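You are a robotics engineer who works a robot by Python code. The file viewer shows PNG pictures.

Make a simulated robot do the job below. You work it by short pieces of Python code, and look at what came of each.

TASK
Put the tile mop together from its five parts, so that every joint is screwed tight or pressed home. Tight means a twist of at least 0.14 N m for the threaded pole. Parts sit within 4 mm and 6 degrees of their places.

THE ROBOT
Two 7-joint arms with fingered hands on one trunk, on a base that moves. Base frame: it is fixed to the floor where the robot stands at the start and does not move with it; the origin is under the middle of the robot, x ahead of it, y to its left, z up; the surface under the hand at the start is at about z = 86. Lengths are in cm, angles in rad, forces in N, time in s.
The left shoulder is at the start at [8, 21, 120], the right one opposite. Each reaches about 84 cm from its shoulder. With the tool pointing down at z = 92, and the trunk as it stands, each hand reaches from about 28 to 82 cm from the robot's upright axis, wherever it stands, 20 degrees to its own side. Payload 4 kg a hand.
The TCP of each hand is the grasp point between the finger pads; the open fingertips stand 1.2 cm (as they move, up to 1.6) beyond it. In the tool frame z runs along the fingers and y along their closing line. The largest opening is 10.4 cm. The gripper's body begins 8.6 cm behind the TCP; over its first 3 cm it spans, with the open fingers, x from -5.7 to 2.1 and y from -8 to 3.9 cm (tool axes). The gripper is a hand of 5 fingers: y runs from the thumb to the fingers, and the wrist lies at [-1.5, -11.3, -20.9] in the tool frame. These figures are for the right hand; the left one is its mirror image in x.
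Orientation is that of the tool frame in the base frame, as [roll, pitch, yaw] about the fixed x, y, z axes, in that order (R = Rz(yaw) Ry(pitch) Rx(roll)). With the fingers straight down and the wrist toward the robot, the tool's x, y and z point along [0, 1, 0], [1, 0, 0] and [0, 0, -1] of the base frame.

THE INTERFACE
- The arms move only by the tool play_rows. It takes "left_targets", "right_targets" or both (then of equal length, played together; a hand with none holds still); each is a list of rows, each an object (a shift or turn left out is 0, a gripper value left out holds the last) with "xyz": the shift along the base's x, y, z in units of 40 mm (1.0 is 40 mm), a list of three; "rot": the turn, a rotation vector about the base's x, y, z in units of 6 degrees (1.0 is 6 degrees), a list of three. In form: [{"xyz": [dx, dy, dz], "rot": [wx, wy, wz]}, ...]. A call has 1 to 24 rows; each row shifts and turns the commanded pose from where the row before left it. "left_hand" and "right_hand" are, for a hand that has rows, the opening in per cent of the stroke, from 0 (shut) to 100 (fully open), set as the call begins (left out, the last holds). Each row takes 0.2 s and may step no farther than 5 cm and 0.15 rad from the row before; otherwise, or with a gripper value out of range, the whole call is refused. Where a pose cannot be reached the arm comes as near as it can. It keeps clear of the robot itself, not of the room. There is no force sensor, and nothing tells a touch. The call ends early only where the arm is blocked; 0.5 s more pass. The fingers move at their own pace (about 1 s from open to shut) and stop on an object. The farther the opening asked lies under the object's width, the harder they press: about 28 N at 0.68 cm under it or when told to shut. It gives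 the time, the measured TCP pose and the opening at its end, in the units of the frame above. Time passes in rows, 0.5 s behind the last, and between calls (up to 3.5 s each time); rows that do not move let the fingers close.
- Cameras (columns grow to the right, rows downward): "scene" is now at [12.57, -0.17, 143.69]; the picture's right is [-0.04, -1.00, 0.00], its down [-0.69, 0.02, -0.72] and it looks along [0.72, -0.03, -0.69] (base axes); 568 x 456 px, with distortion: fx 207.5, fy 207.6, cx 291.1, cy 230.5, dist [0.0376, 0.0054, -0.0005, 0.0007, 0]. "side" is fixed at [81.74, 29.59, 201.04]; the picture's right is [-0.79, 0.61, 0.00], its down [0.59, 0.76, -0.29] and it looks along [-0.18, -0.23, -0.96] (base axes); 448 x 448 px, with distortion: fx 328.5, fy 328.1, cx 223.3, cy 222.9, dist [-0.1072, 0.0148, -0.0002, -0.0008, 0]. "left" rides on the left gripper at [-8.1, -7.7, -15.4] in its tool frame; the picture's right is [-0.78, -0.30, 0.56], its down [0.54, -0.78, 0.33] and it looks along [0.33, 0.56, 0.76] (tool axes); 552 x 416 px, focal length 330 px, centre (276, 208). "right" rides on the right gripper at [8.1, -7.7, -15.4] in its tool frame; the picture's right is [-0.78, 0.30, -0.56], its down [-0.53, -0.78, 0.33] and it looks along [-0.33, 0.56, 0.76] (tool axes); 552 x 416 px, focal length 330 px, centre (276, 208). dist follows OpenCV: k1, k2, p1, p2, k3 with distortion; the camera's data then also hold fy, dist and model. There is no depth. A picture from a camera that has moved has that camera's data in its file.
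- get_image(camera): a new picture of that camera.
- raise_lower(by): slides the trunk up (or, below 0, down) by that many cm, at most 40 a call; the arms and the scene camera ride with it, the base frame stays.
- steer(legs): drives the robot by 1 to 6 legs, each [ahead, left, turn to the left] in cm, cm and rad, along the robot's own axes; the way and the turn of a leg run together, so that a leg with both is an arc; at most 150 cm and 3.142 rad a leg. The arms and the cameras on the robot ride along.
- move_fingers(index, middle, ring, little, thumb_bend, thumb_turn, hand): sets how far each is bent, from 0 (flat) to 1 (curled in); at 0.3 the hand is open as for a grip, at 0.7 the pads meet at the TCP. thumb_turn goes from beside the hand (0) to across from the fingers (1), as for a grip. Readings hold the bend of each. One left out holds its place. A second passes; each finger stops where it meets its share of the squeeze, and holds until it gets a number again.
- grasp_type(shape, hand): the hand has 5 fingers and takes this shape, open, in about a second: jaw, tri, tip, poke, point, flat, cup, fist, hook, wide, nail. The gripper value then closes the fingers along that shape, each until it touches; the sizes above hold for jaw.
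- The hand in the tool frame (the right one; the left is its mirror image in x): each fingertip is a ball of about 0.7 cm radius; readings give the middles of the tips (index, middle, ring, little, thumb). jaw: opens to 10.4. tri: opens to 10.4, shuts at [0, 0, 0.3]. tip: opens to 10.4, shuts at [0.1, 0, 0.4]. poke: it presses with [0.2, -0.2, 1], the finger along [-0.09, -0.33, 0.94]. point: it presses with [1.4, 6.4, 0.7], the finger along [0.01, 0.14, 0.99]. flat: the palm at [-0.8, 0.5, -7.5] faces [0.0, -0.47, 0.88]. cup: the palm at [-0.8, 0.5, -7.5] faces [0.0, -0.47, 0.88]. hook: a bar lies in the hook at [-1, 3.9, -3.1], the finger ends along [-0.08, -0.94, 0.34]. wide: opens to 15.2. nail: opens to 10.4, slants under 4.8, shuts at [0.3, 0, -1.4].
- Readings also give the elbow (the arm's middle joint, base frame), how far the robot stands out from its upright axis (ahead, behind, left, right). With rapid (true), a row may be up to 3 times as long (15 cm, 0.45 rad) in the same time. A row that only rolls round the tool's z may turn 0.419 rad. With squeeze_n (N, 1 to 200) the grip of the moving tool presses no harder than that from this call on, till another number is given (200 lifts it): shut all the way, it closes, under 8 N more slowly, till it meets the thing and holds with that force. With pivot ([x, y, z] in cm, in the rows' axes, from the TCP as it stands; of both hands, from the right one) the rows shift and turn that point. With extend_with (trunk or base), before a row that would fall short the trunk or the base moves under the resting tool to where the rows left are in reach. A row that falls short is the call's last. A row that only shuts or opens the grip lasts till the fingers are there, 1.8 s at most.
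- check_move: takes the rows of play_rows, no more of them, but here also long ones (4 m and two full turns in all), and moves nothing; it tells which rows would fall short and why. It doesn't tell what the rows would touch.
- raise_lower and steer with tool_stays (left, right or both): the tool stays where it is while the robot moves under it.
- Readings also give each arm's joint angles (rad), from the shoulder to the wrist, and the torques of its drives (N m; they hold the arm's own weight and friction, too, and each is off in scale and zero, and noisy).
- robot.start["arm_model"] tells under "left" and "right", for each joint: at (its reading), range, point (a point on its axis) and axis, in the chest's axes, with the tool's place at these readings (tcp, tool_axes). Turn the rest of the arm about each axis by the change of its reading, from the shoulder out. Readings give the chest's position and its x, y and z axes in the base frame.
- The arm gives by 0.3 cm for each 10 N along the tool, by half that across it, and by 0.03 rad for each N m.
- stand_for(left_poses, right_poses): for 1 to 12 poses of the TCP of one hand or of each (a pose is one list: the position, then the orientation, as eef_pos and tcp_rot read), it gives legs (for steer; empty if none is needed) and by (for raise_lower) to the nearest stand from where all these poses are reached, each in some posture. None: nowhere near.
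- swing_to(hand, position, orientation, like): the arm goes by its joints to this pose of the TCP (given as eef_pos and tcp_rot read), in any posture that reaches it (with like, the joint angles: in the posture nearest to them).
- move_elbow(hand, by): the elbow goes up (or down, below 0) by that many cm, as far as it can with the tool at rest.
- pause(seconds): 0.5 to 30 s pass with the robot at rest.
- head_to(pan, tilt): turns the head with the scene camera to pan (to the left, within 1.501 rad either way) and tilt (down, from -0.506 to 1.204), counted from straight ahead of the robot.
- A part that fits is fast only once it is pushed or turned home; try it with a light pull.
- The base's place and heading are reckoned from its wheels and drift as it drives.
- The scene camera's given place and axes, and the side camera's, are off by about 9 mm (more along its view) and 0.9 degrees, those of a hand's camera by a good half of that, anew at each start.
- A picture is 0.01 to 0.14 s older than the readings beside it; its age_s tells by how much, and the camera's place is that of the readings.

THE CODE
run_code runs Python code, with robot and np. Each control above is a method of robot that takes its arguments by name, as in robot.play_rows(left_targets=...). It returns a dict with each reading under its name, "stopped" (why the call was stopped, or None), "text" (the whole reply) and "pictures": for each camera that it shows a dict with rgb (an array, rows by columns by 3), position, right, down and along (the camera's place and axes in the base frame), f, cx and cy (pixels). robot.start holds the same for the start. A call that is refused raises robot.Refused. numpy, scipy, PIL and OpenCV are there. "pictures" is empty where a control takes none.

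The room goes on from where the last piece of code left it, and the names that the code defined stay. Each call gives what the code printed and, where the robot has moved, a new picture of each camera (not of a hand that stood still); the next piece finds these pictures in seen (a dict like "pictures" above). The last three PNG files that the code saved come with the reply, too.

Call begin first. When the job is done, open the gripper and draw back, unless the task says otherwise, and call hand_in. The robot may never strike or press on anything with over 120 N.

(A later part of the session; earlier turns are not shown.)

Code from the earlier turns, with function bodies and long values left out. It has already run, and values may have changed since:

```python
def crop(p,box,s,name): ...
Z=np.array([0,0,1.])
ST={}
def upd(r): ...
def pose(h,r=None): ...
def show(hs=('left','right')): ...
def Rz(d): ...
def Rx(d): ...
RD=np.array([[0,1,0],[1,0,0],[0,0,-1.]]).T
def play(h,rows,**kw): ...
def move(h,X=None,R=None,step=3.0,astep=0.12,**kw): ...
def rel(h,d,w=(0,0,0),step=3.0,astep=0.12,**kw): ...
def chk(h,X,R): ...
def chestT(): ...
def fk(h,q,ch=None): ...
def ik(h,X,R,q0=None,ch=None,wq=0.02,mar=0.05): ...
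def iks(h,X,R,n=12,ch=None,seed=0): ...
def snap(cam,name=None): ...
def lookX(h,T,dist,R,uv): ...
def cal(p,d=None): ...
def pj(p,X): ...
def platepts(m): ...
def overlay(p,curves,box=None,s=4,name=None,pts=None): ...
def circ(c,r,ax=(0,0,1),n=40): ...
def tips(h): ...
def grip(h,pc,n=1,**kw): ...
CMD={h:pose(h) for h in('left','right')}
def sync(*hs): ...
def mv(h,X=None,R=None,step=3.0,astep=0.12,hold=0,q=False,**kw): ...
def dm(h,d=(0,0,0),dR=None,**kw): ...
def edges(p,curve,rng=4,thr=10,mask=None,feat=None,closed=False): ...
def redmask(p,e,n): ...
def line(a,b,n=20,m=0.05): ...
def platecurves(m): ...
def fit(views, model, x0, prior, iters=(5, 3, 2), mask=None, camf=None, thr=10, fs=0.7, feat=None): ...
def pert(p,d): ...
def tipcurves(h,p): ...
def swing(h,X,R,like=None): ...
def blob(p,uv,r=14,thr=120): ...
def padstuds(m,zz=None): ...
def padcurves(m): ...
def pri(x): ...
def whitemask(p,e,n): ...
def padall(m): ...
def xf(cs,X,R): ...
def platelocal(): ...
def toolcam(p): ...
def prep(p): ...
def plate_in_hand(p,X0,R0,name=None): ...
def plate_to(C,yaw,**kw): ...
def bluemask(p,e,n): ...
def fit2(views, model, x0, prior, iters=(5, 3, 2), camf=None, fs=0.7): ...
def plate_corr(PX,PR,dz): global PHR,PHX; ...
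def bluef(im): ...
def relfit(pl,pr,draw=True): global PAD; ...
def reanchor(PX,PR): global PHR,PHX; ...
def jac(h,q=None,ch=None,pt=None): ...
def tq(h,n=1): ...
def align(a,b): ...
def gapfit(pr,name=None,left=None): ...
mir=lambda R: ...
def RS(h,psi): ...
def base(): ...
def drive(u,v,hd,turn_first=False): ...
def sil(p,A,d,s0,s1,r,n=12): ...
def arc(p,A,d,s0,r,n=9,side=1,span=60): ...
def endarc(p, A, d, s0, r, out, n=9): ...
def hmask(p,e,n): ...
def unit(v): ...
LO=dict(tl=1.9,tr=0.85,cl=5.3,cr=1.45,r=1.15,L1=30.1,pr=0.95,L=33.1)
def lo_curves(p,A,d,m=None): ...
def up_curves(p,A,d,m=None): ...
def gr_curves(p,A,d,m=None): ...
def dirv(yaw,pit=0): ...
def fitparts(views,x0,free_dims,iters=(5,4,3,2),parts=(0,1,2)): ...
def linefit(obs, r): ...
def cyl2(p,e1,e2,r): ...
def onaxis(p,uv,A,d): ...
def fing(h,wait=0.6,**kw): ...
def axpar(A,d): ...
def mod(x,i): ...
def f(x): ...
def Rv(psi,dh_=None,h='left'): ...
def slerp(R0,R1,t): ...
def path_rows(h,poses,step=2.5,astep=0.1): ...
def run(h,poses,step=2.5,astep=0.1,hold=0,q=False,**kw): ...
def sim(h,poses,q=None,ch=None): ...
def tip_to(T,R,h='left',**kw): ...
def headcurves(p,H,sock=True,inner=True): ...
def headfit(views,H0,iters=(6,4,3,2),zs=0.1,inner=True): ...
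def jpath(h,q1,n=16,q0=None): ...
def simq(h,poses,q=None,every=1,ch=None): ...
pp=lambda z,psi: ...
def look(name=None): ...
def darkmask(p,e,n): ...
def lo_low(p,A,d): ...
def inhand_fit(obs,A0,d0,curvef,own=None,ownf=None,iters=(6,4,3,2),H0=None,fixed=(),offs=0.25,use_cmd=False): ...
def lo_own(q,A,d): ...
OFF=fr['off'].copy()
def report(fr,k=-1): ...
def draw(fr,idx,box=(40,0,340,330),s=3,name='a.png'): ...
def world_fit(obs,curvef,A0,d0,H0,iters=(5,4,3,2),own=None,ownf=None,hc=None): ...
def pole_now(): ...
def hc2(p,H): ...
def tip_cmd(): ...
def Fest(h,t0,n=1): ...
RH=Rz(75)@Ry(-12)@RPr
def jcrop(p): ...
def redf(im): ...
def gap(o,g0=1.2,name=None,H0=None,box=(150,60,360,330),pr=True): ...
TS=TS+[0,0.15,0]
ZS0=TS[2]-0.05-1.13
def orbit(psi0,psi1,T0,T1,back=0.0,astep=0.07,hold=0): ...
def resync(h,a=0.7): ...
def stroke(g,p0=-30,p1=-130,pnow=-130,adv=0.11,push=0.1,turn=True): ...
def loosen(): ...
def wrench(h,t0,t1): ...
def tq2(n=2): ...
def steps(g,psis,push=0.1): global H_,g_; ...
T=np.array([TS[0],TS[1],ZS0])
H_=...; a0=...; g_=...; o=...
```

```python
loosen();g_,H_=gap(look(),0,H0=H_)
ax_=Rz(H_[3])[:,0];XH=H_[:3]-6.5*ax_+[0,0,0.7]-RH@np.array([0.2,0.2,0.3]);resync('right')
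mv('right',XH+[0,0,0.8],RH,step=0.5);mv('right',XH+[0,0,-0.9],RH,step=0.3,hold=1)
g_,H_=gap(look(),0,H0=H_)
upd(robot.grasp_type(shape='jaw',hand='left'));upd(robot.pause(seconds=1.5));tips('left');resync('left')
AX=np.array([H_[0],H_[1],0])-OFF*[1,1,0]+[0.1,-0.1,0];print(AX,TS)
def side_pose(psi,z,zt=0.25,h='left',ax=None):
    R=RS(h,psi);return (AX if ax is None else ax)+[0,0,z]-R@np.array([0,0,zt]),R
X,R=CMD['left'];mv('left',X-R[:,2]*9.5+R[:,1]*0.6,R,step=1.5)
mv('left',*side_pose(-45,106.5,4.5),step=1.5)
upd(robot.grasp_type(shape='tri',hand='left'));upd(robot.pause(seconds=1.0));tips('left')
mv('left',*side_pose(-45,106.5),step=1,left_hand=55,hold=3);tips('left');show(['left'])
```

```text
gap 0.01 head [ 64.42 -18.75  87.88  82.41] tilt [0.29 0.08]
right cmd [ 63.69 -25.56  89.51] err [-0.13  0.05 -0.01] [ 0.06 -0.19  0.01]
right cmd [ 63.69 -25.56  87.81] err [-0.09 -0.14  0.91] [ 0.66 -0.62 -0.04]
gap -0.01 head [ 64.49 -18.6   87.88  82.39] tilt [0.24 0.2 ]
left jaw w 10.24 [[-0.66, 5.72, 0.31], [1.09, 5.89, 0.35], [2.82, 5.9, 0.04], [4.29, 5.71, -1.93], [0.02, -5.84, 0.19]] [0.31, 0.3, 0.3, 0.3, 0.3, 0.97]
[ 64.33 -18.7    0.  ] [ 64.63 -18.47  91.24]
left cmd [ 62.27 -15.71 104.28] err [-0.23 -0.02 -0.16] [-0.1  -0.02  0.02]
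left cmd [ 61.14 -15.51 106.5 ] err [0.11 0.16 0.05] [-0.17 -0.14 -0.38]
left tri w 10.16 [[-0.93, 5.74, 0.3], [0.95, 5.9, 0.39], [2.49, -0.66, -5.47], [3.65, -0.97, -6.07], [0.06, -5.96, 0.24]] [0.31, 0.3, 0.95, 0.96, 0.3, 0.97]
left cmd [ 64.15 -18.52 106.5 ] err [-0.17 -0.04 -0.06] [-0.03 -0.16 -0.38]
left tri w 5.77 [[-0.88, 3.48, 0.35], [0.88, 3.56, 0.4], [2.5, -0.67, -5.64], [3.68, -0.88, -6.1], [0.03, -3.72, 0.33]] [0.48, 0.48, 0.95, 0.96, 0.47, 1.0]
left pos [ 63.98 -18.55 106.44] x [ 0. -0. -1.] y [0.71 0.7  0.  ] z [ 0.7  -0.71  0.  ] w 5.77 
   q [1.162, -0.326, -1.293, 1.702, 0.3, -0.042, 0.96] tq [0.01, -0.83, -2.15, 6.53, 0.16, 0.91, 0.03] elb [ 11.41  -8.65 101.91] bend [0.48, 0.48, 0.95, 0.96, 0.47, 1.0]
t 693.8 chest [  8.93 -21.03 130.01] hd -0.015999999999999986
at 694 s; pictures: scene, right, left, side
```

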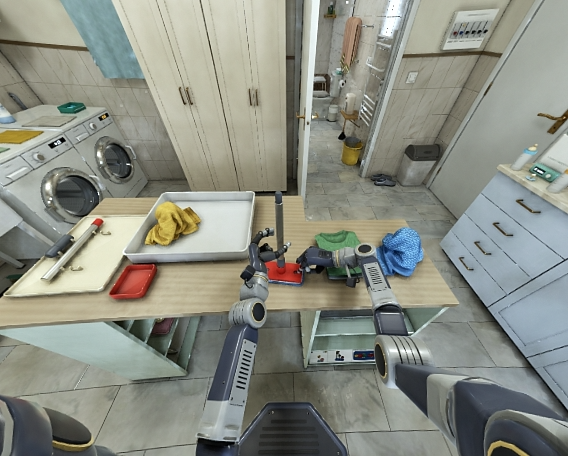

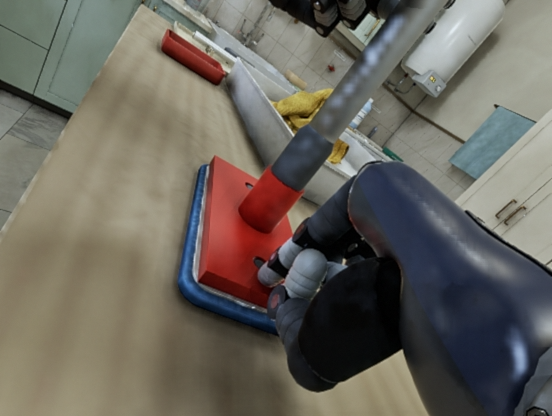

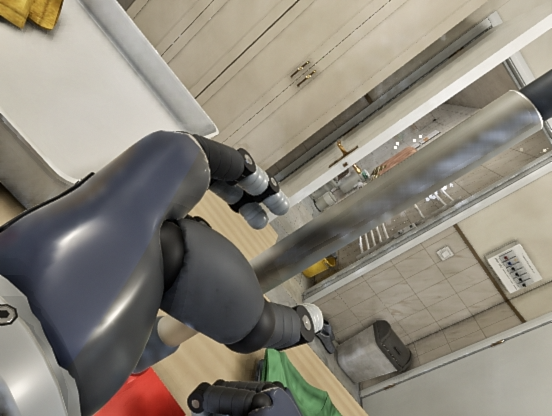

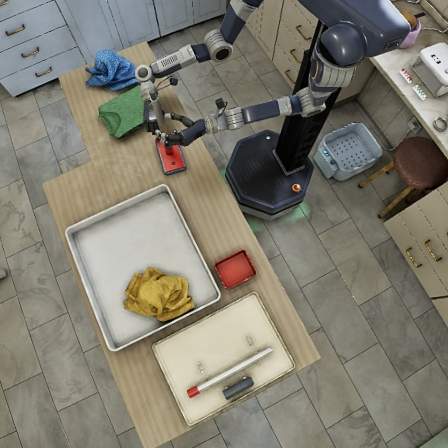

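```python
def side_orbit(p0,p1,z,zt=0.25,astep=0.07,hold=0,h='left',**kw):
    n=max(1,int(np.ceil(abs(np.radians(p1-p0))/astep)))
    return run(h,[side_pose(p_,z,zt,h) for p_ in np.linspace(p0,p1,n+1)[1:]],astep=astep*1.02,hold=hold,q=True,**kw)
side_orbit(-45,-72,106.5,hold=2);show(['left'])
pl=prep(snap('left'));q=cal(pl)
def mod(x,i):
    A=np.array([H_[0]+x[0],H_[1]+x[1],90.08]);return [(c,None,None,6) for c in sil(q,A,Z,18,29.5,1.1,20)+sil(q,A,Z,6.5,8,1.1,4)+[arc(q,A,Z,30.1,1.1)]]
x,s,E=fit2([q],mod,np.zeros(2),lambda x:x/0.3,iters=(6,4,3,2));print(x)
X,R=pose('left');print('pole in tool',R.T@(np.array([H_[0]+x[0],H_[1]+x[1],106.5])-X))
overlay(q,[c[0] for c in mod(x,0)]+tipcurves('left',q),(130,60,552,400),3,'a.png',E[0][0][E[0][2]]);
```

```text
left pos [ 64.4  -18.46 106.43] x [-0.  0. -1.] y [ 0.95  0.3  -0.  ] z [ 0.3  -0.95 -0.  ] w 5.77 
   q [0.618, 0.091, -0.712, 1.6, 1.454, -0.51, 0.201] tq [0.66, 5.03, 0.24, 6.58, 0.6, 0.25, 0.0] elb [ 17.83   1.46 100.04] bend [0.48, 0.48, 0.95, 0.96, 0.47, 1.0]
t 695.7 chest [  8.97 -20.98 130.  ] hd -0.015999999999999986
[ 0.27 -0.15]
pole in tool [-0.07  0.27  0.39]
at 696 s; pictures: scene, left, side, a.png
```

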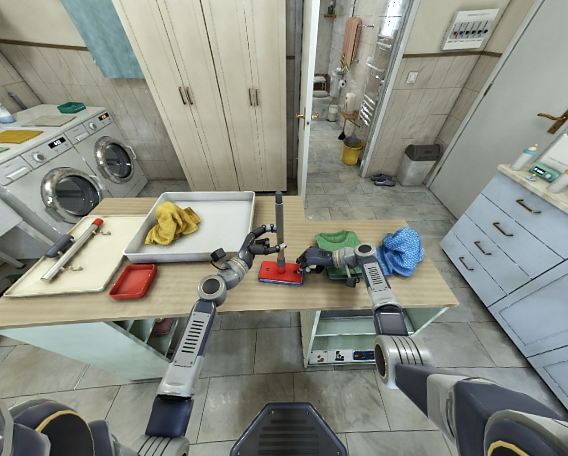

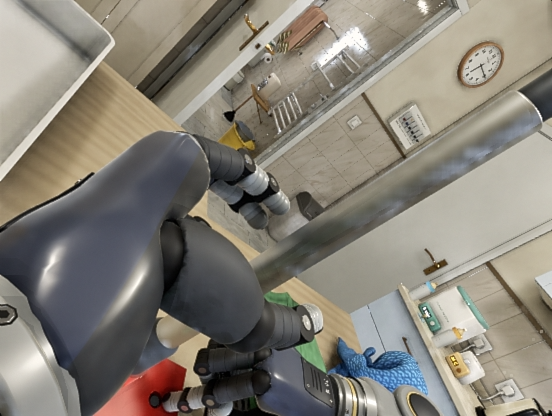

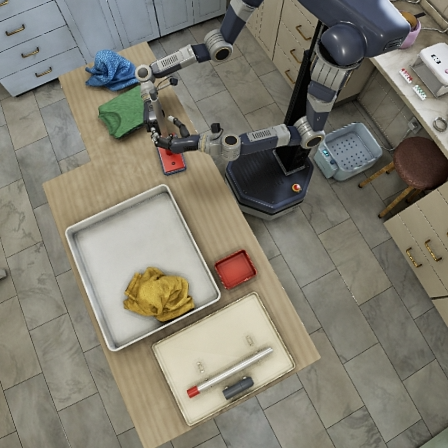

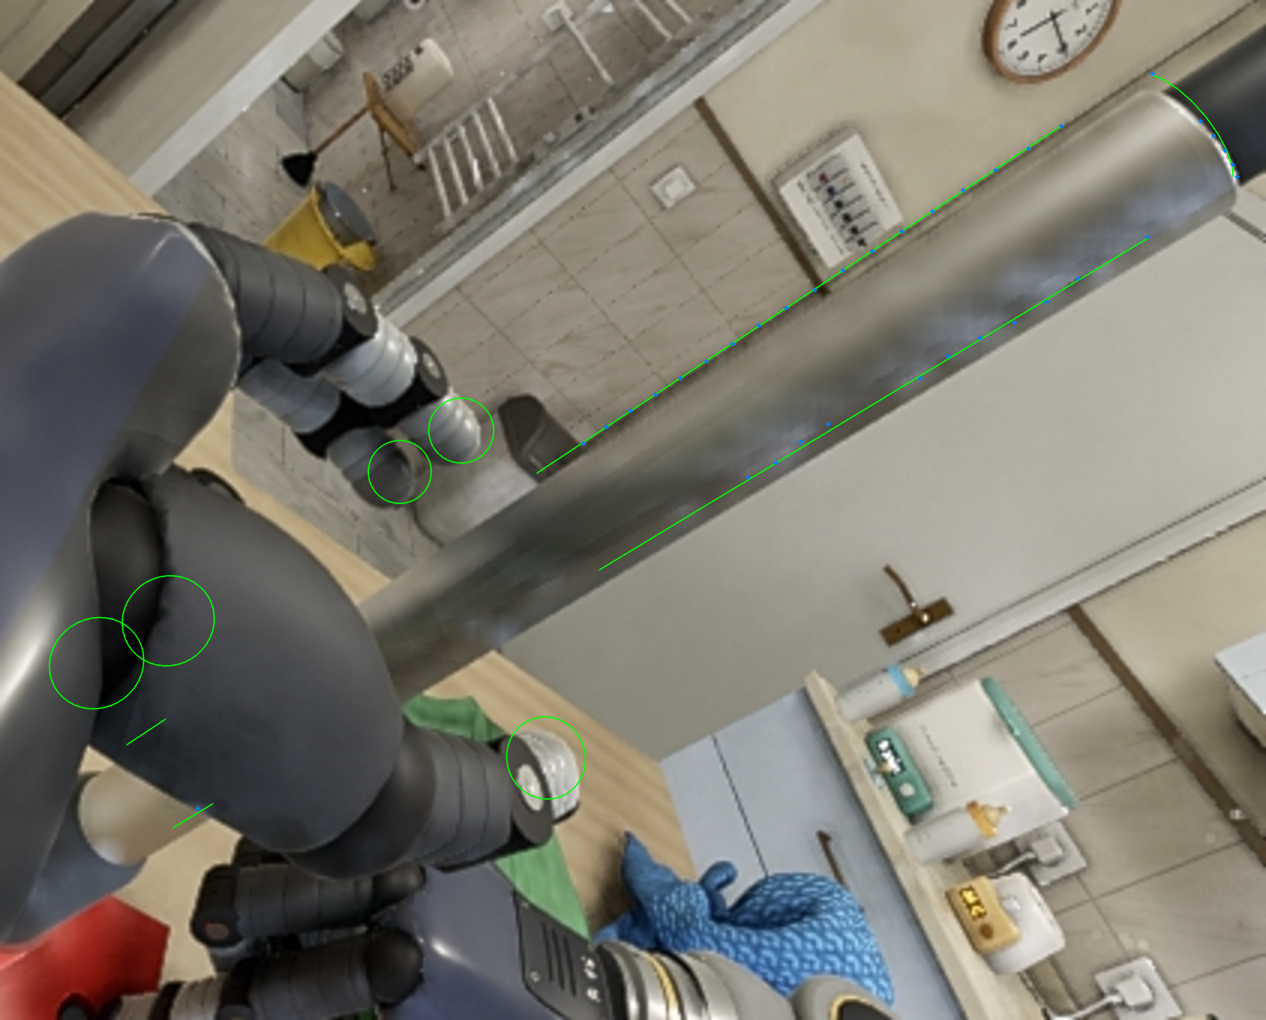

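```python
grip('left',14,5,squeeze_n=28);upd(robot.pause(seconds=1));tips('left')
g_,H_=gap(look(),0,H0=H_);b=tq2(3);y00=H_[3];a0=-72
for a1 in(-78,-84,-90,-96,-102,-108):
    side_orbit(a0,a1,106.5,astep=0.04);a0=a1
    t=tq2(1);g_,H_=gap(look(),0,H0=H_,pr=False)
    print(a1,'gap %.2f yaw %.1f'%(g_,H_[3]),H_[:2],'Fr',wrench('right',b[1],t[1]),'tl',t[0]-b[0],ST['r']['left_grip_width'],np.array(ST['r']['left_fingertips'])[[0,1,4]].ravel())
    if H_[3]<y00-3.5: break
```

```text
left tri w 1.65 [[-0.94, 1.5, 0.41], [0.76, 1.47, 0.33], [2.54, -0.59, -6.42], [3.69, -0.66, -6.99], [-0.04, -1.69, 0.33]] [0.64, 0.64, 1.0, 1.0, 0.63, 1.0]
left tri w 1.65 [[-0.94, 1.5, 0.41], [0.76, 1.47, 0.33], [2.47, -0.53, -6.48], [3.69, -0.66, -6.99], [-0.04, -1.69, 0.33]] [0.64, 0.64, 1.0, 1.0, 0.63, 1.0]
gap -0.03 head [ 64.46 -18.72  87.88  82.3 ] tilt [0.01 0.21]
-78 gap -0.03 yaw 82.4 [ 64.46 -18.71] Fr [ 0.17 -0.33 -0.19] tl [ 0.04  0.23  0.82 -0.07  0.11 -0.21 -0.01] 1.75 [-0.94  1.48  0.37  0.95  1.36  0.24  0.   -1.67  0.29]
-84 gap -0.06 yaw 82.4 [ 64.46 -18.69] Fr [-0.27 -0.29  0.07] tl [-0.16  1.24  0.25 -0.62  0.05 -0.41  0.  ] 1.71 [-0.88  1.49  0.43  0.94  1.4   0.32  0.   -1.67  0.29]
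-90 gap -0.04 yaw 82.5 [ 64.37 -18.73] Fr [-0.3  -0.17 -0.18] tl [-0.93  2.4   0.06 -0.17  0.41 -0.72 -0.03] 1.66 [-0.92  1.54  0.44  0.88  1.54  0.3   0.04 -1.87  0.32]
-96 gap -0.02 yaw 82.8 [ 64.34 -18.72] Fr [-0.48 -0.63  0.06] tl [-0.61  3.63  1.25  0.23  0.79 -0.34  0.03] 1.76 [-0.88  1.51  0.44  0.93  1.46  0.41  0.04 -1.87  0.32]
-102 gap -0.02 yaw 83.2 [ 64.3 -18.7] Fr [-0.34 -0.51 -0.07] tl [-1.26  4.41  0.7  -0.68  0.45 -0.85 -0.03] 1.61 [-0.88  1.51  0.44  0.93  1.46  0.41 -0.08 -1.81  0.21]
-108 gap -0.04 yaw 83.4 [ 64.27 -18.68] Fr [-0.58 -0.62 -0.21] tl [-1.34  4.88  0.96 -0.82  0.56 -0.82 -0.05] 1.65 [-0.93  1.42  0.4   0.89  1.45  0.24 -0.12 -1.81  0.39]
at 710 s; pictures: scene, left, side
```

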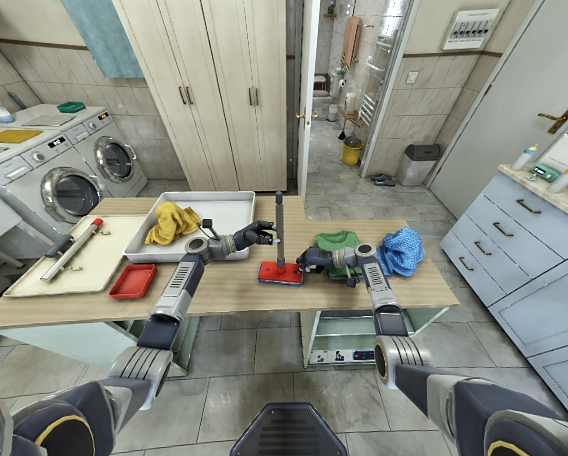

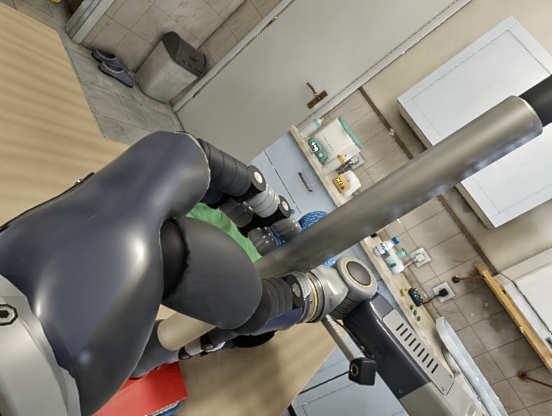

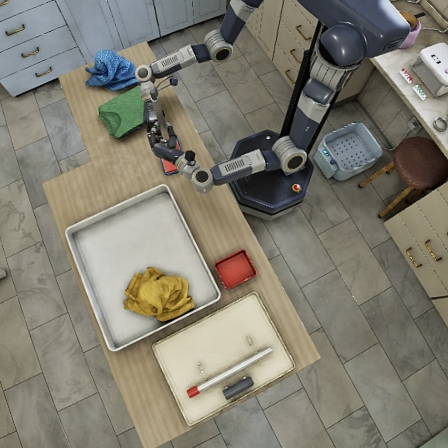

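```python
grip('left',70,4);resync('left')
mv('left',*side_pose(-108,106.5,8),step=1.5)
AX=np.array([H_[0]-0.1,H_[1],0])
p1=side_pose(-100,124,12)
def top_pose(yaw,z): return AX+[0,0,z],Rz(yaw)@RD
p2=(AX+[-6,10,133],Rz(-45)@RD)
X0,R0=CMD['left'];ps_=[(X0+(p1[0]-X0)*t,slerp(R0,p1[1],t)) for t in np.linspace(0,1,7)[1:]]+[(p1[0]+(p2[0]-p1[0])*t,slerp(p1[1],p2[1],t)) for t in np.linspace(0,1,15)[1:]]
rest=[top_pose(-30,131),top_pose(-20,119)]+[top_pose(y,119) for y in(-40,-60,-80)]
simq('left',ps_+rest,every=2)
print(robot.check_move(left_targets=path_rows('left',[p1,p2]+rest,20,0.5))['text'])
```

```text
left tri w 7.43 [[-0.93, 4.31, 0.45], [0.86, 4.39, 0.37], [2.49, -0.85, -5.5], [3.56, -0.75, -6.18], [0.02, -4.53, 0.33]] [0.42, 0.42, 0.95, 0.96, 0.41, 0.99]
left cmd [ 66.8  -11.09 106.5 ] err [ 0.1   0.22 -0.13] [ 0.33 -0.04 -0.13]
1 [ 66.62  -9.68 112.33] [ 0.63  0.71 -0.59  1.04  1.92 -1.3   0.09] elb [ 31.57  11.11 106.34] wr [ 61.2   13.49 110.83]
3 [ 66.43  -8.27 118.17] [ 0.68  0.74 -0.59  1.2   1.88 -1.26  0.28] elb [ 31.55  12.47 107.02] wr [ 59.94  14.62 116.66]
5 [ 66.25  -6.87 124.  ] [ 0.73  0.81 -0.57  1.31  1.86 -1.23  0.46] elb [ 32.2   14.07 108.41] wr [ 58.7   15.7  122.49]
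7 [ 65.1   -7.13 125.29] [ 0.74  0.94 -0.6   1.32  1.81 -1.32  0.41] elb [ 33.92  15.99 111.2 ] wr [ 59.07  15.82 127.67]
9 [ 63.94  -7.39 126.57] [ 0.74  1.07 -0.63  1.34  1.77 -1.4   0.36] elb [ 35.53  17.56 114.36] wr [ 59.01  15.05 132.98]
11 [ 62.79  -7.65 127.86] [ 0.74  1.2  -0.66  1.36  1.73 -1.47  0.31] elb [ 36.98  18.71 117.82] wr [ 58.46  13.41 138.18]
13 [ 61.63  -7.91 129.14] [ 0.72  1.33 -0.68  1.38  1.69 -1.54  0.27] elb [ 38.23  19.38 121.48] wr [ 57.4   10.99 143.06]
15 [ 60.48  -8.17 130.43] [ 0.71  1.45 -0.71  1.41  1.65 -1.61  0.22] elb [ 39.23  19.58 125.23] wr [ 55.82   7.91 147.42]
17 [ 59.32  -8.42 131.71] [ 0.68  1.58 -0.74  1.45  1.61 -1.67  0.17] elb [ 39.97  19.33 128.97] wr [ 53.74   4.32 151.08]
19 [ 58.17  -8.68 133.  ] [ 0.65  1.7  -0.78  1.49  1.57 -1.73  0.11] elb [ 40.42  18.67 132.61] wr [ 51.21   0.41 153.92]
21 [ 64.17 -18.68 119.  ] [ 0.41  1.57 -1.22  1.54  1.12 -1.45  0.74] elb [ 44.08  13.17 129.67] wr [ 53.93 -13.3  139.95]
23 [ 64.17 -18.68 119.  ] [ 0.45  1.51 -1.12  1.35  1.51 -1.35 -0.17] elb [ 43.56  13.92 127.44] wr [ 59.77  -8.08 139.97]
every row is in reach
left fingertips at the last pose, as now bent (base frame): [[58.4, -35.0, 118.5], [60.2, -35.1, 118.5], [61.9, -30.0, 124.4], [63.0, -30.0, 125.1], [59.5, -26.2, 118.6]]
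at 714 s; pictures: scene, left, side
```

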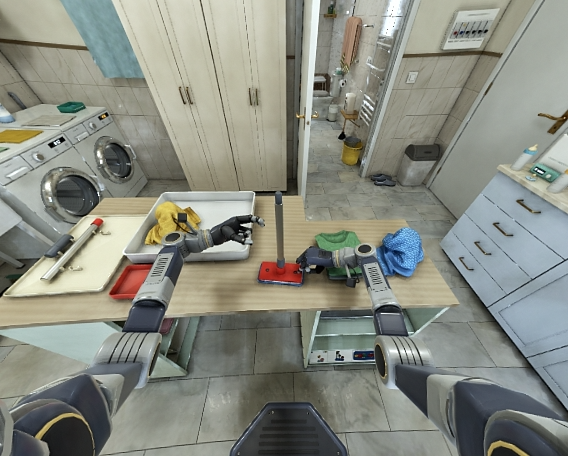

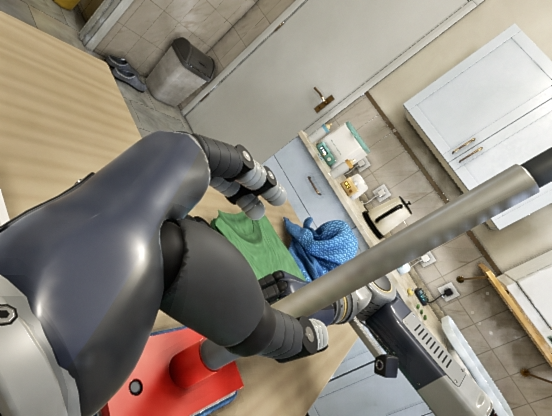

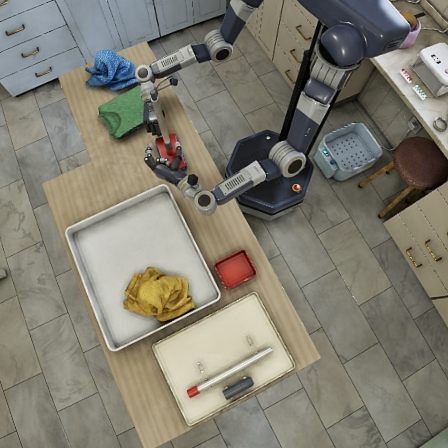

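```python
run('left',[p1,p2,top_pose(-10,127)],step=2.5,astep=0.1,hold=2);show(['left'])
pl=prep(snap('left'));q=cal(pl)
def plug_curves(q,A,d=Z):
    return [(c,None,None,8) for c in sil(q,A,d,30.3,32.7,LO['pr'],8)+sil(q,A,d,22,30,1.1,12)+[endarc(q,A,d,33.2,0.66,1)]]
A0=np.array([H_[0],H_[1],90.08])
x,s,E=fit2([q],lambda x,i:plug_curves(q,A0+x),np.zeros(3),lambda x:x/np.array([.4,.4,.08]),iters=(8,5,3,2));print(x)
X,R=pose('left');print('plug - TCP',A0+x+[0,0,33.2]-X)
overlay(q,[c[0] for c in plug_curves(q,A0+x)]+tipcurves('left',q),(220,150,480,400),4,'a.png',E[0][0][E[0][2]]);
```

```text
left cmd [ 64.17 -18.68 127.  ] err [ 0.06  0.15 -0.23] [ 0.38 -0.16  0.16]
left pos [ 64.23 -18.54 126.77] x [0.17 0.99 0.01] y [ 0.99 -0.17  0.  ] z [ 0.    0.01 -1.  ] w 7.44 
   q [0.33, 1.778, -1.148, 1.426, 1.189, -1.63, 0.881] tq [0.8, 12.55, 4.5, -0.98, -0.52, 0.56, 0.02] elb [ 44.99  10.6  135.25] bend [0.42, 0.42, 0.95, 0.96, 0.41, 0.99]
t 721.6 chest [  9.15 -20.97 129.97] hd -0.015999999999999986
[0.01 0.33 0.01]
plug - TCP [ 0.05  0.18 -3.48]
at 722 s; pictures: scene, left, side, a.png
```

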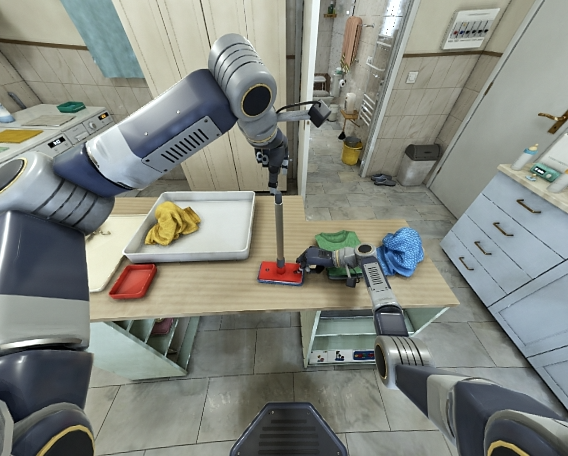

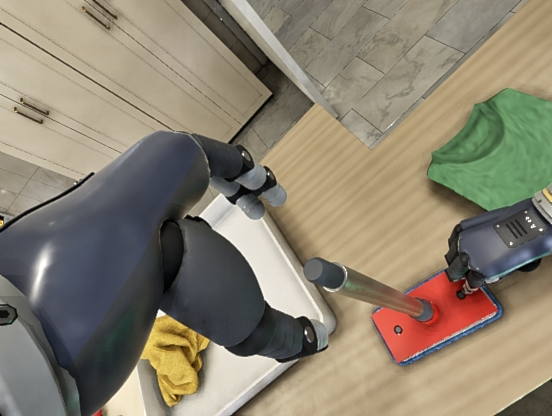

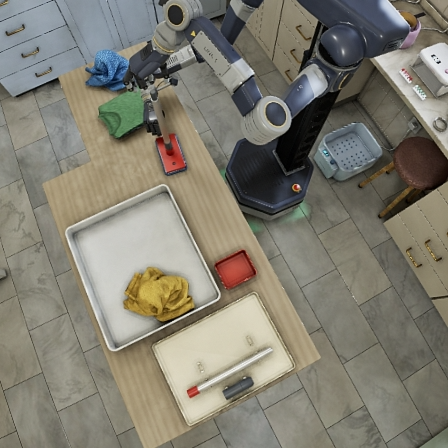

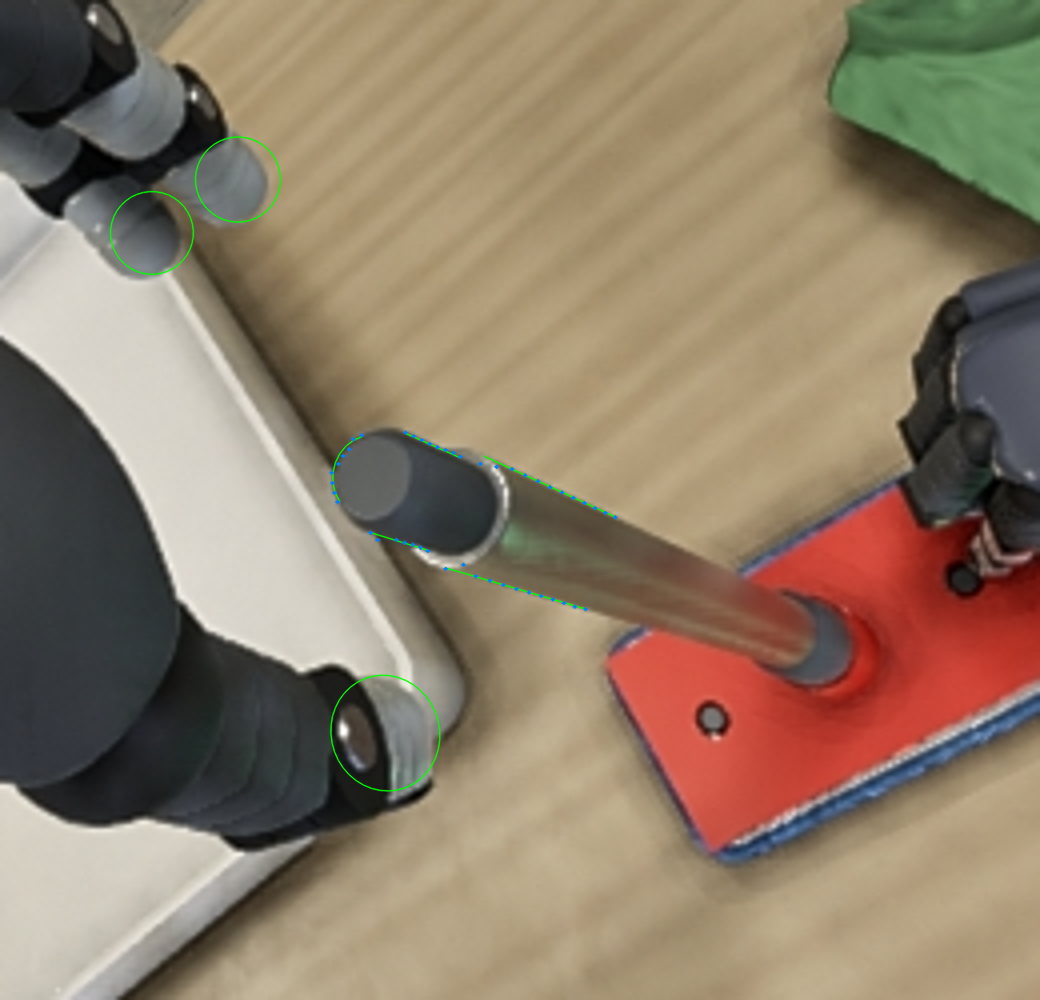

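```python
AX=AX+[0.05,0.18,0];ZT=119.5
mv('left',*top_pose(0,ZT),step=1.2,left_hand=45,hold=2)
def top_run(yaws,z=None,n=3,watch=False):
    global g_,H_
    out=[];z=ZT if z is None else z
    for y in yaws:
        mv('left',*top_pose(y,z),astep=0.06,q=True);t=tq2(n);row=dict(y=y,t=t[0],tr=t[1],q=np.array(ST['r']['left_joint angles']),J=jac('left'),tips=np.array(ST['r']['left_fingertips'])[[0,1,4],:2].ravel())
        if watch: g_,H_=gap(look(),0,H0=H_,pr=False);row['yaw']=H_[3];row['g']=g_
        out.append(row)
        if watch and H_[3]<out[0]['yaw']-4: break
    return out
YS=[-5,-15,-25,-35,-45,-55,-65]
dry=top_run(YS)
mv('left',*top_pose(0,ZT),astep=0.1,hold=1)
grip('left',0,5,squeeze_n=28);upd(robot.pause(seconds=1));tips('left')
wet=top_run(YS,watch=True)
Wt=np.array([1/.4,1/.4,1/.25,1/.25,1/.06,1/.06,1/.03])
def rep(dry,wet):
    for a,b in zip(dry,wet):
        w=np.linalg.lstsq(b['J'].T*Wt[:,None],(b['t']-a['t'])*Wt,rcond=None)[0]
        print(b['y'],'dt',b['t']-a['t'],'dq %.2f'%np.abs(a['q']-b['q']).max(),'W',w,'head %.1f g %.2f'%(b['yaw'],b['g']),b['tips'])
rep(dry,wet)
```

```text
left cmd [ 64.22 -18.5  119.5 ] err [ 0.12 -0.14  0.14] [ 0.11 -0.03  0.18]
left cmd [ 64.22 -18.5  119.5 ] err [ 0.01 -0.03 -0.15] [0.17 0.09 0.18]
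left tri w 1.18 [[-0.97, 1.13, 0.36], [1.01, 1.16, 0.39], [2.5, -0.74, -6.16], [3.61, -0.82, -6.72], [-0.07, -1.63, 0.27]] [0.66, 0.67, 0.99, 1.0, 0.63, 1.0]
left tri w 1.17 [[-0.97, 1.13, 0.36], [1.01, 1.16, 0.39], [2.5, -0.49, -6.61], [3.7, -0.55, -7.06], [0.0, -1.63, 0.36]] [0.66, 0.67, 1.0, 1.0, 0.63, 1.0]
-5 dt [ 0.74  0.03 -0.2  -0.45 -0.1  -0.34 -0.06] dq 0.02 W [0.73 1.27 0.27 0.05 0.23 0.  ] head 83.8 g -0.02 [-1.22  0.98  0.94  1.13 -0.02 -1.65]
-15 dt [-0.44 -0.48  0.26  0.22  0.35 -0.05 -0.02] dq 0.02 W [-0.61 -0.28  0.54  0.01  0.26 -0.08] head 83.4 g -0.00 [-0.89  1.05  1.56  0.92  0.05 -1.39]
-25 dt [-0.98  0.21  1.01  0.55  0.67  0.25 -0.01] dq 0.03 W [-0.97 -1.01  2.84 -0.03  0.51 -0.27] head 81.8 g -0.03 [-0.93  1.39  1.05  1.02  0.1  -1.41]
-35 dt [-0.91 -0.64 -0.5   0.96  0.74 -0.38  0.02] dq 0.01 W [-3.1  -0.69 -0.85  0.11  0.07 -0.  ] head 79.3 g -0.05 [-0.58 -0.63  0.83  0.72  0.46  0.39]
at 758 s; pictures: scene, right, left, side
```

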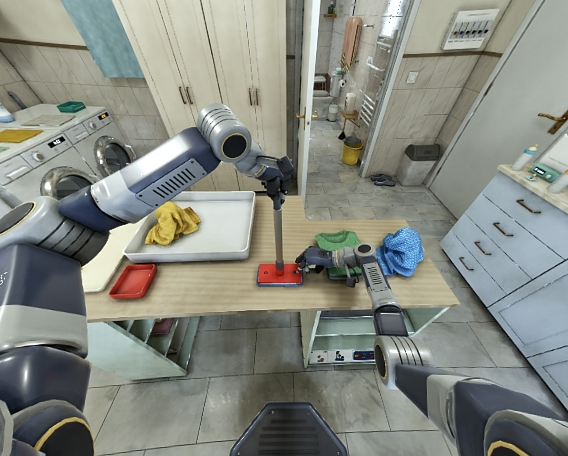

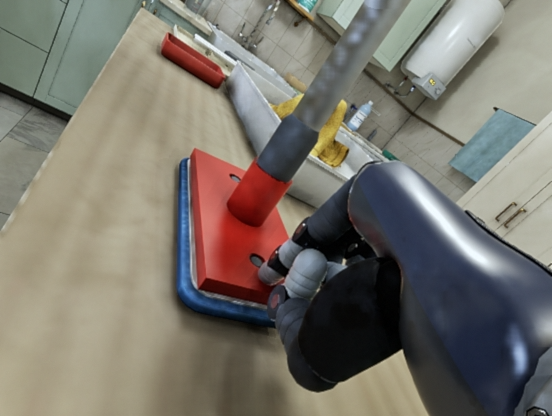

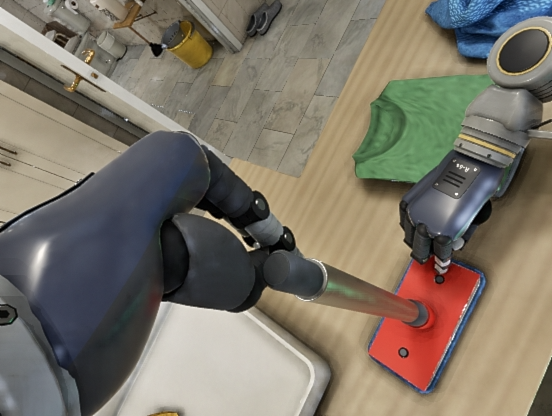

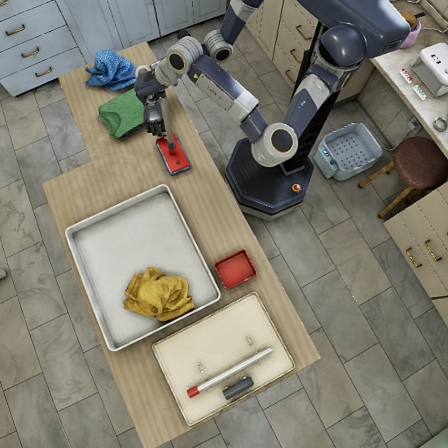

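```python
grip('left',70,4);resync('left')
dm('left',[0,0,8],step=1.2,hold=1)
o=look();g_,H_=gap(o,0,H0=np.array([64.3,-18.5,87.88,86]),name='a.png');show()
for a,b in zip(dry,wet): print(wrench('right',a['tr'],b['tr']))
```

```text
left tri w 7.56 [[-0.96, 4.28, 0.43], [0.74, 4.3, 0.47], [2.49, -0.72, -5.54], [3.61, -0.8, -6.23], [-0.03, -4.54, 0.25]] [0.42, 0.42, 0.95, 0.96, 0.4, 0.99]
left cmd [ 64.12 -18.47 127.44] err [ 0.07 -0.08 -0.03] [ 0.11 -0.06  0.09]
gap -0.02 head [ 63.94 -18.44  87.88  87.38] tilt [ 0.24 -0.07]
left pos [ 64.19 -18.55 127.41] x [0.57 0.82 0.  ] y [ 0.82 -0.57  0.  ] z [ 0.  0. -1.] w 7.56 
   q [0.415, 1.74, -1.091, 1.388, 1.396, -1.475, 0.387] tq [0.14, 12.69, 4.57, -1.17, -0.28, 0.76, -0.01] elb [ 44.39  13.05 134.08] bend [0.42, 0.42, 0.95, 0.96, 0.4, 0.99]
right pos [ 63.64 -25.63  88.68] x [-0.97  0.23  0.08] y [0.23 0.82 0.53] z [ 0.06  0.53 -0.84] w 0.03 
   q [0.126, 0.59, -0.103, 0.792, 1.292, -1.382, -1.623] tq [0.46, 5.4, -1.11, 0.21, -2.04, 0.69, -0.34] elb [ 31.51 -44.53 104.01] bend [0.68, 0.93, 0.95, 0.96, 1.0, 1.0]
t 761.3 chest [  9.14 -20.98 129.94] hd -0.015999999999999986
[-0.44 -0.16  0.13]
[-0.73 -0.66 -0.12]
[-0.48  0.35 -0.54]
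[ 2.27 -4.5  -4.22]
at 761 s; pictures: scene, left, side, a.png
```

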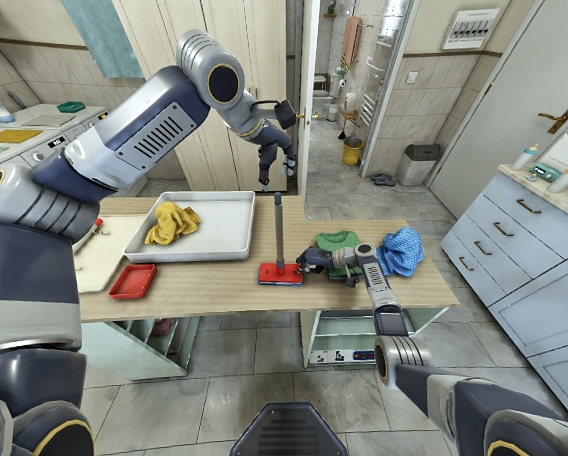

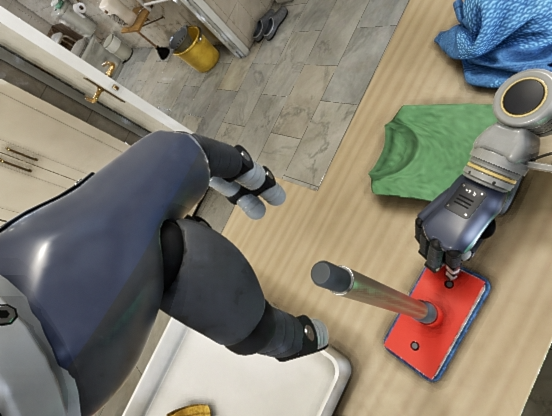

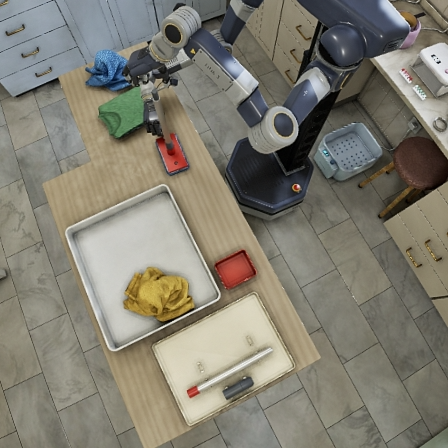

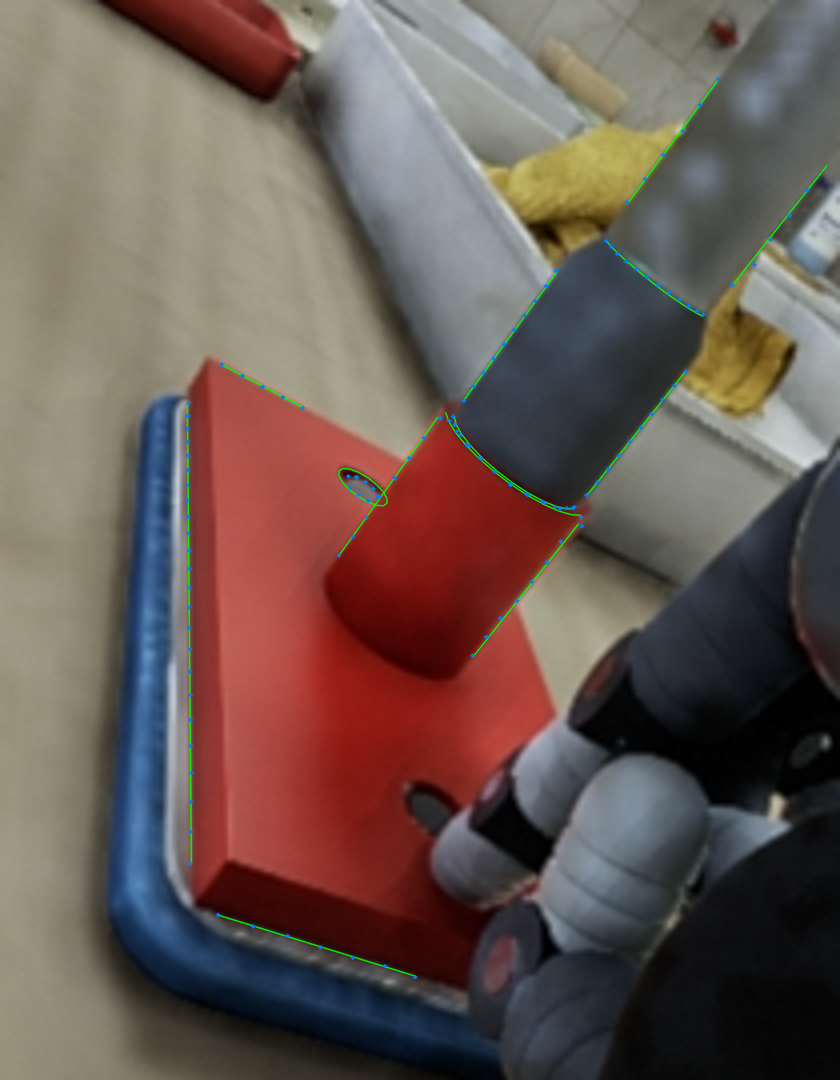

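```python
dm('right',[0,0,1.5],step=0.4,hold=1);resync('right')
g_,H_=gap(look(),0,H0=H_)
ax_=Rz(H_[3])[:,0];XH=H_[:3]-6.5*ax_+[0,0,0.7]-RH@np.array([0.2,0.2,0.3])
mv('right',XH+[0,0,0.6],RH,step=0.5);mv('right',XH+[0,0,-0.9],RH,step=0.3,hold=1)
g_,H_=gap(look(),0,H0=H_)
AX=np.array([H_[0]-0.12,H_[1]-0.05,0])
run('left',[p2,p1,side_pose(-72,108,10)],step=2.5,astep=0.1);resync('left')
mv('left',*side_pose(-72,108),step=1.2,left_hand=55,hold=3);show(['left'])
def pole_in_tool(name='a.png',z=108):
    pl=prep(snap('left'));q=cal(pl)
    def mod(x,i):
        A=np.array([AX[0]+x[0],AX[1]+x[1],90.08]);return [(c,None,None,6) for c in sil(q,A,Z,z-90+2,29.5,1.1,20)+[arc(q,A,Z,30.1,1.1)]]
    x,s,E=fit2([q],mod,np.zeros(2),lambda x:x/0.3,iters=(4,3,2))
    X,R=pose('left');print('pole in tool',R.T@(np.array([AX[0]+x[0],AX[1]+x[1],z])-X),x)
    overlay(q,[c[0] for c in mod(x,0)]+tipcurves('left',q),(200,60,552,360),2,name,E[0][0][E[0][2]]);return x
pole_in_tool()
```

```text
right cmd [ 63.69 -25.56  89.31] err [-0.06 -0.2   0.05] [-0.04 -0.1   0.02]
gap -0.02 head [ 63.95 -18.43  87.88  87.5 ] tilt [0.25 0.05]
right cmd [ 63.8  -25.29  89.31] err [-0.07 -0.04 -0.  ] [ 0.13 -0.14  0.07]
right cmd [ 63.8  -25.29  87.81] err [-0.16 -0.07  0.92] [ 0.73 -0.58  0.07]
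gap -0.04 head [ 63.79 -18.56  87.88  87.43] tilt [0.29 0.07]
left cmd [ 60.58  -9.1  108.  ] err [ 0.48 -0.19  0.02] [ 0.12  0.31 -0.2 ]
left cmd [ 63.59 -18.37 108.  ] err [-0.19 -0.26 -0.31] [-0.29 -0.55 -0.25]
left pos [ 63.4  -18.63 107.69] x [ 0.01 -0.01 -1.  ] y [0.95 0.3  0.01] z [ 0.3  -0.95  0.01] w 5.64 
   q [0.852, 0.082, -0.958, 1.656, 1.407, -0.497, 0.267] tq [0.58, 4.55, 0.23, 6.12, 0.7, 0.23, -0.09] elb [ 17.31   1.86 100.31] bend [0.48, 0.48, 0.95, 0.96, 0.49, 1.0]
t 775.0 chest [  8.93 -21.01 130.11] hd -0.017999999999999988
pole in tool [-0.31  0.48 -0.11] [0.15 0.23]
at 775 s; pictures: scene, left, side, a.png
```

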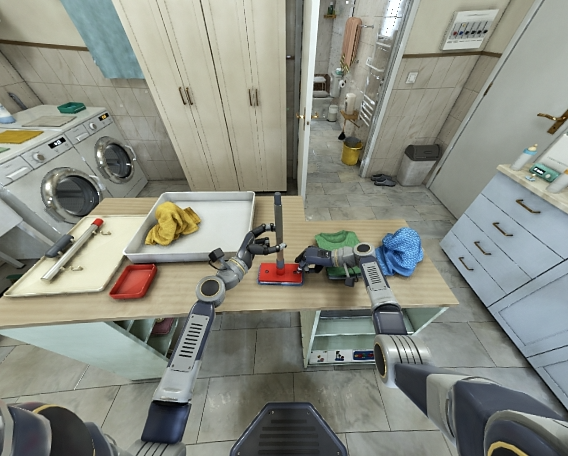

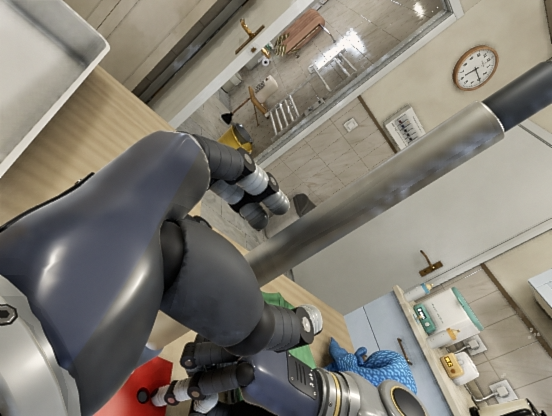

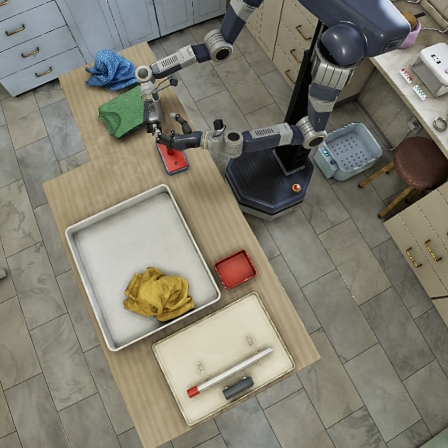

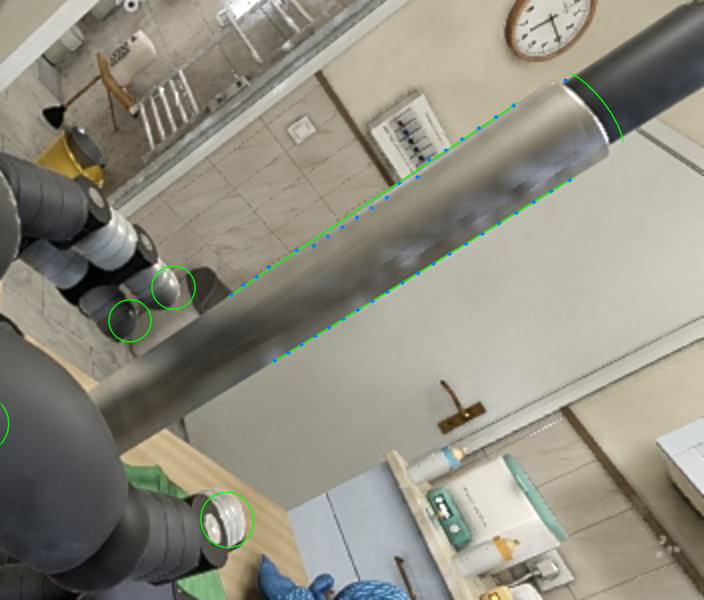

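```python
resync('left');AX=AX+np.array([0.12,0.05,0])
mv('left',*side_pose(-72,108),step=0.5,hold=1)
grip('left',14,5,squeeze_n=28);upd(robot.pause(seconds=1));tips('left')
t0=tq('left',3);z0=pose('left')[0][2]
for k in range(7):
    dm('left',[0,0,-0.5],step=0.25,q=True);t1=tq('left',1)
    print(k,'moved %.2f'%(pose('left')[0][2]-z0),'F',wrench('left',t0,t1),np.array(ST['r']['left_fingertips'])[[0,1,4]].ravel())
    if wrench('left',t0,t1)[2]<-38: break
```

```text
left cmd [ 63.71 -18.32 108.  ] err [-0.    0.02  0.15] [-0.11  0.19  0.21]
left tri w 1.87 [[-0.92, 1.59, 0.32], [0.86, 1.6, 0.46], [2.52, -0.56, -6.54], [3.64, -0.63, -6.94], [0.0, -1.57, 0.28]] [0.63, 0.63, 1.0, 1.0, 0.63, 1.0]
left tri w 1.8 [[-0.91, 1.53, 0.43], [0.86, 1.6, 0.46], [2.56, -0.51, -6.53], [3.71, -0.61, -6.97], [0.0, -1.57, 0.28]] [0.64, 0.64, 1.0, 1.0, 0.63, 1.0]
0 moved -0.08 F [-3.52  3.46 -8.34] [-0.88  1.59  0.34  0.95  1.62  0.36 -0.12 -1.61  0.21]
left cmd [ 63.71 -18.32 107.  ] err [-0.03  0.2   0.69] [-0.02 -0.16  0.32]
1 moved -0.28 F [-2.06  3.35 -9.33] [-1.03  1.47  0.36  0.8   1.55  0.33 -0.32 -1.66  0.3 ]
left cmd [ 63.71 -18.32 106.5 ] err [-0.08  0.29  0.67] [-0.14 -0.16  0.44]
2 moved -0.80 F [ -1.46   1.95 -10.29] [-0.96  1.54  0.41  1.    1.61  0.42 -0.13 -1.62  0.19]
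left cmd [ 63.71 -18.32 106.  ] err [-0.19  0.46  0.8 ] [-0.2  -0.19  0.38]
3 moved -1.17 F [ -0.66   0.93 -12.65] [-1.04  1.52  0.44  0.87  1.54  0.39 -0.13 -1.62  0.19]
left cmd [ 63.71 -18.32 105.5 ] err [-0.13  0.48  0.75] [-0.27 -0.06  0.38]
4 moved -1.72 F [  2.55  -2.   -12.37] [-1.04  1.52  0.44  0.87  1.54  0.39 -0.05 -1.47  0.22]
left cmd [ 63.71 -18.32 105.  ] err [-0.14  0.62  0.72] [-0.22 -0.17  0.49]
5 moved -2.25 F [ -1.6   -1.55 -12.13] [-0.87  1.38  0.39  0.86  1.42  0.23 -0.05 -1.47  0.22]
left cmd [ 63.71 -18.32 104.5 ] err [-0.19  0.78  0.37] [-0.19  0.19  0.27]
6 moved -3.10 F [ 2.38 -5.33 -5.21] [-0.9   1.37  0.43  0.84  1.37  0.38 -0.08 -1.57  0.18]
at 786 s; pictures: scene, left, side
```

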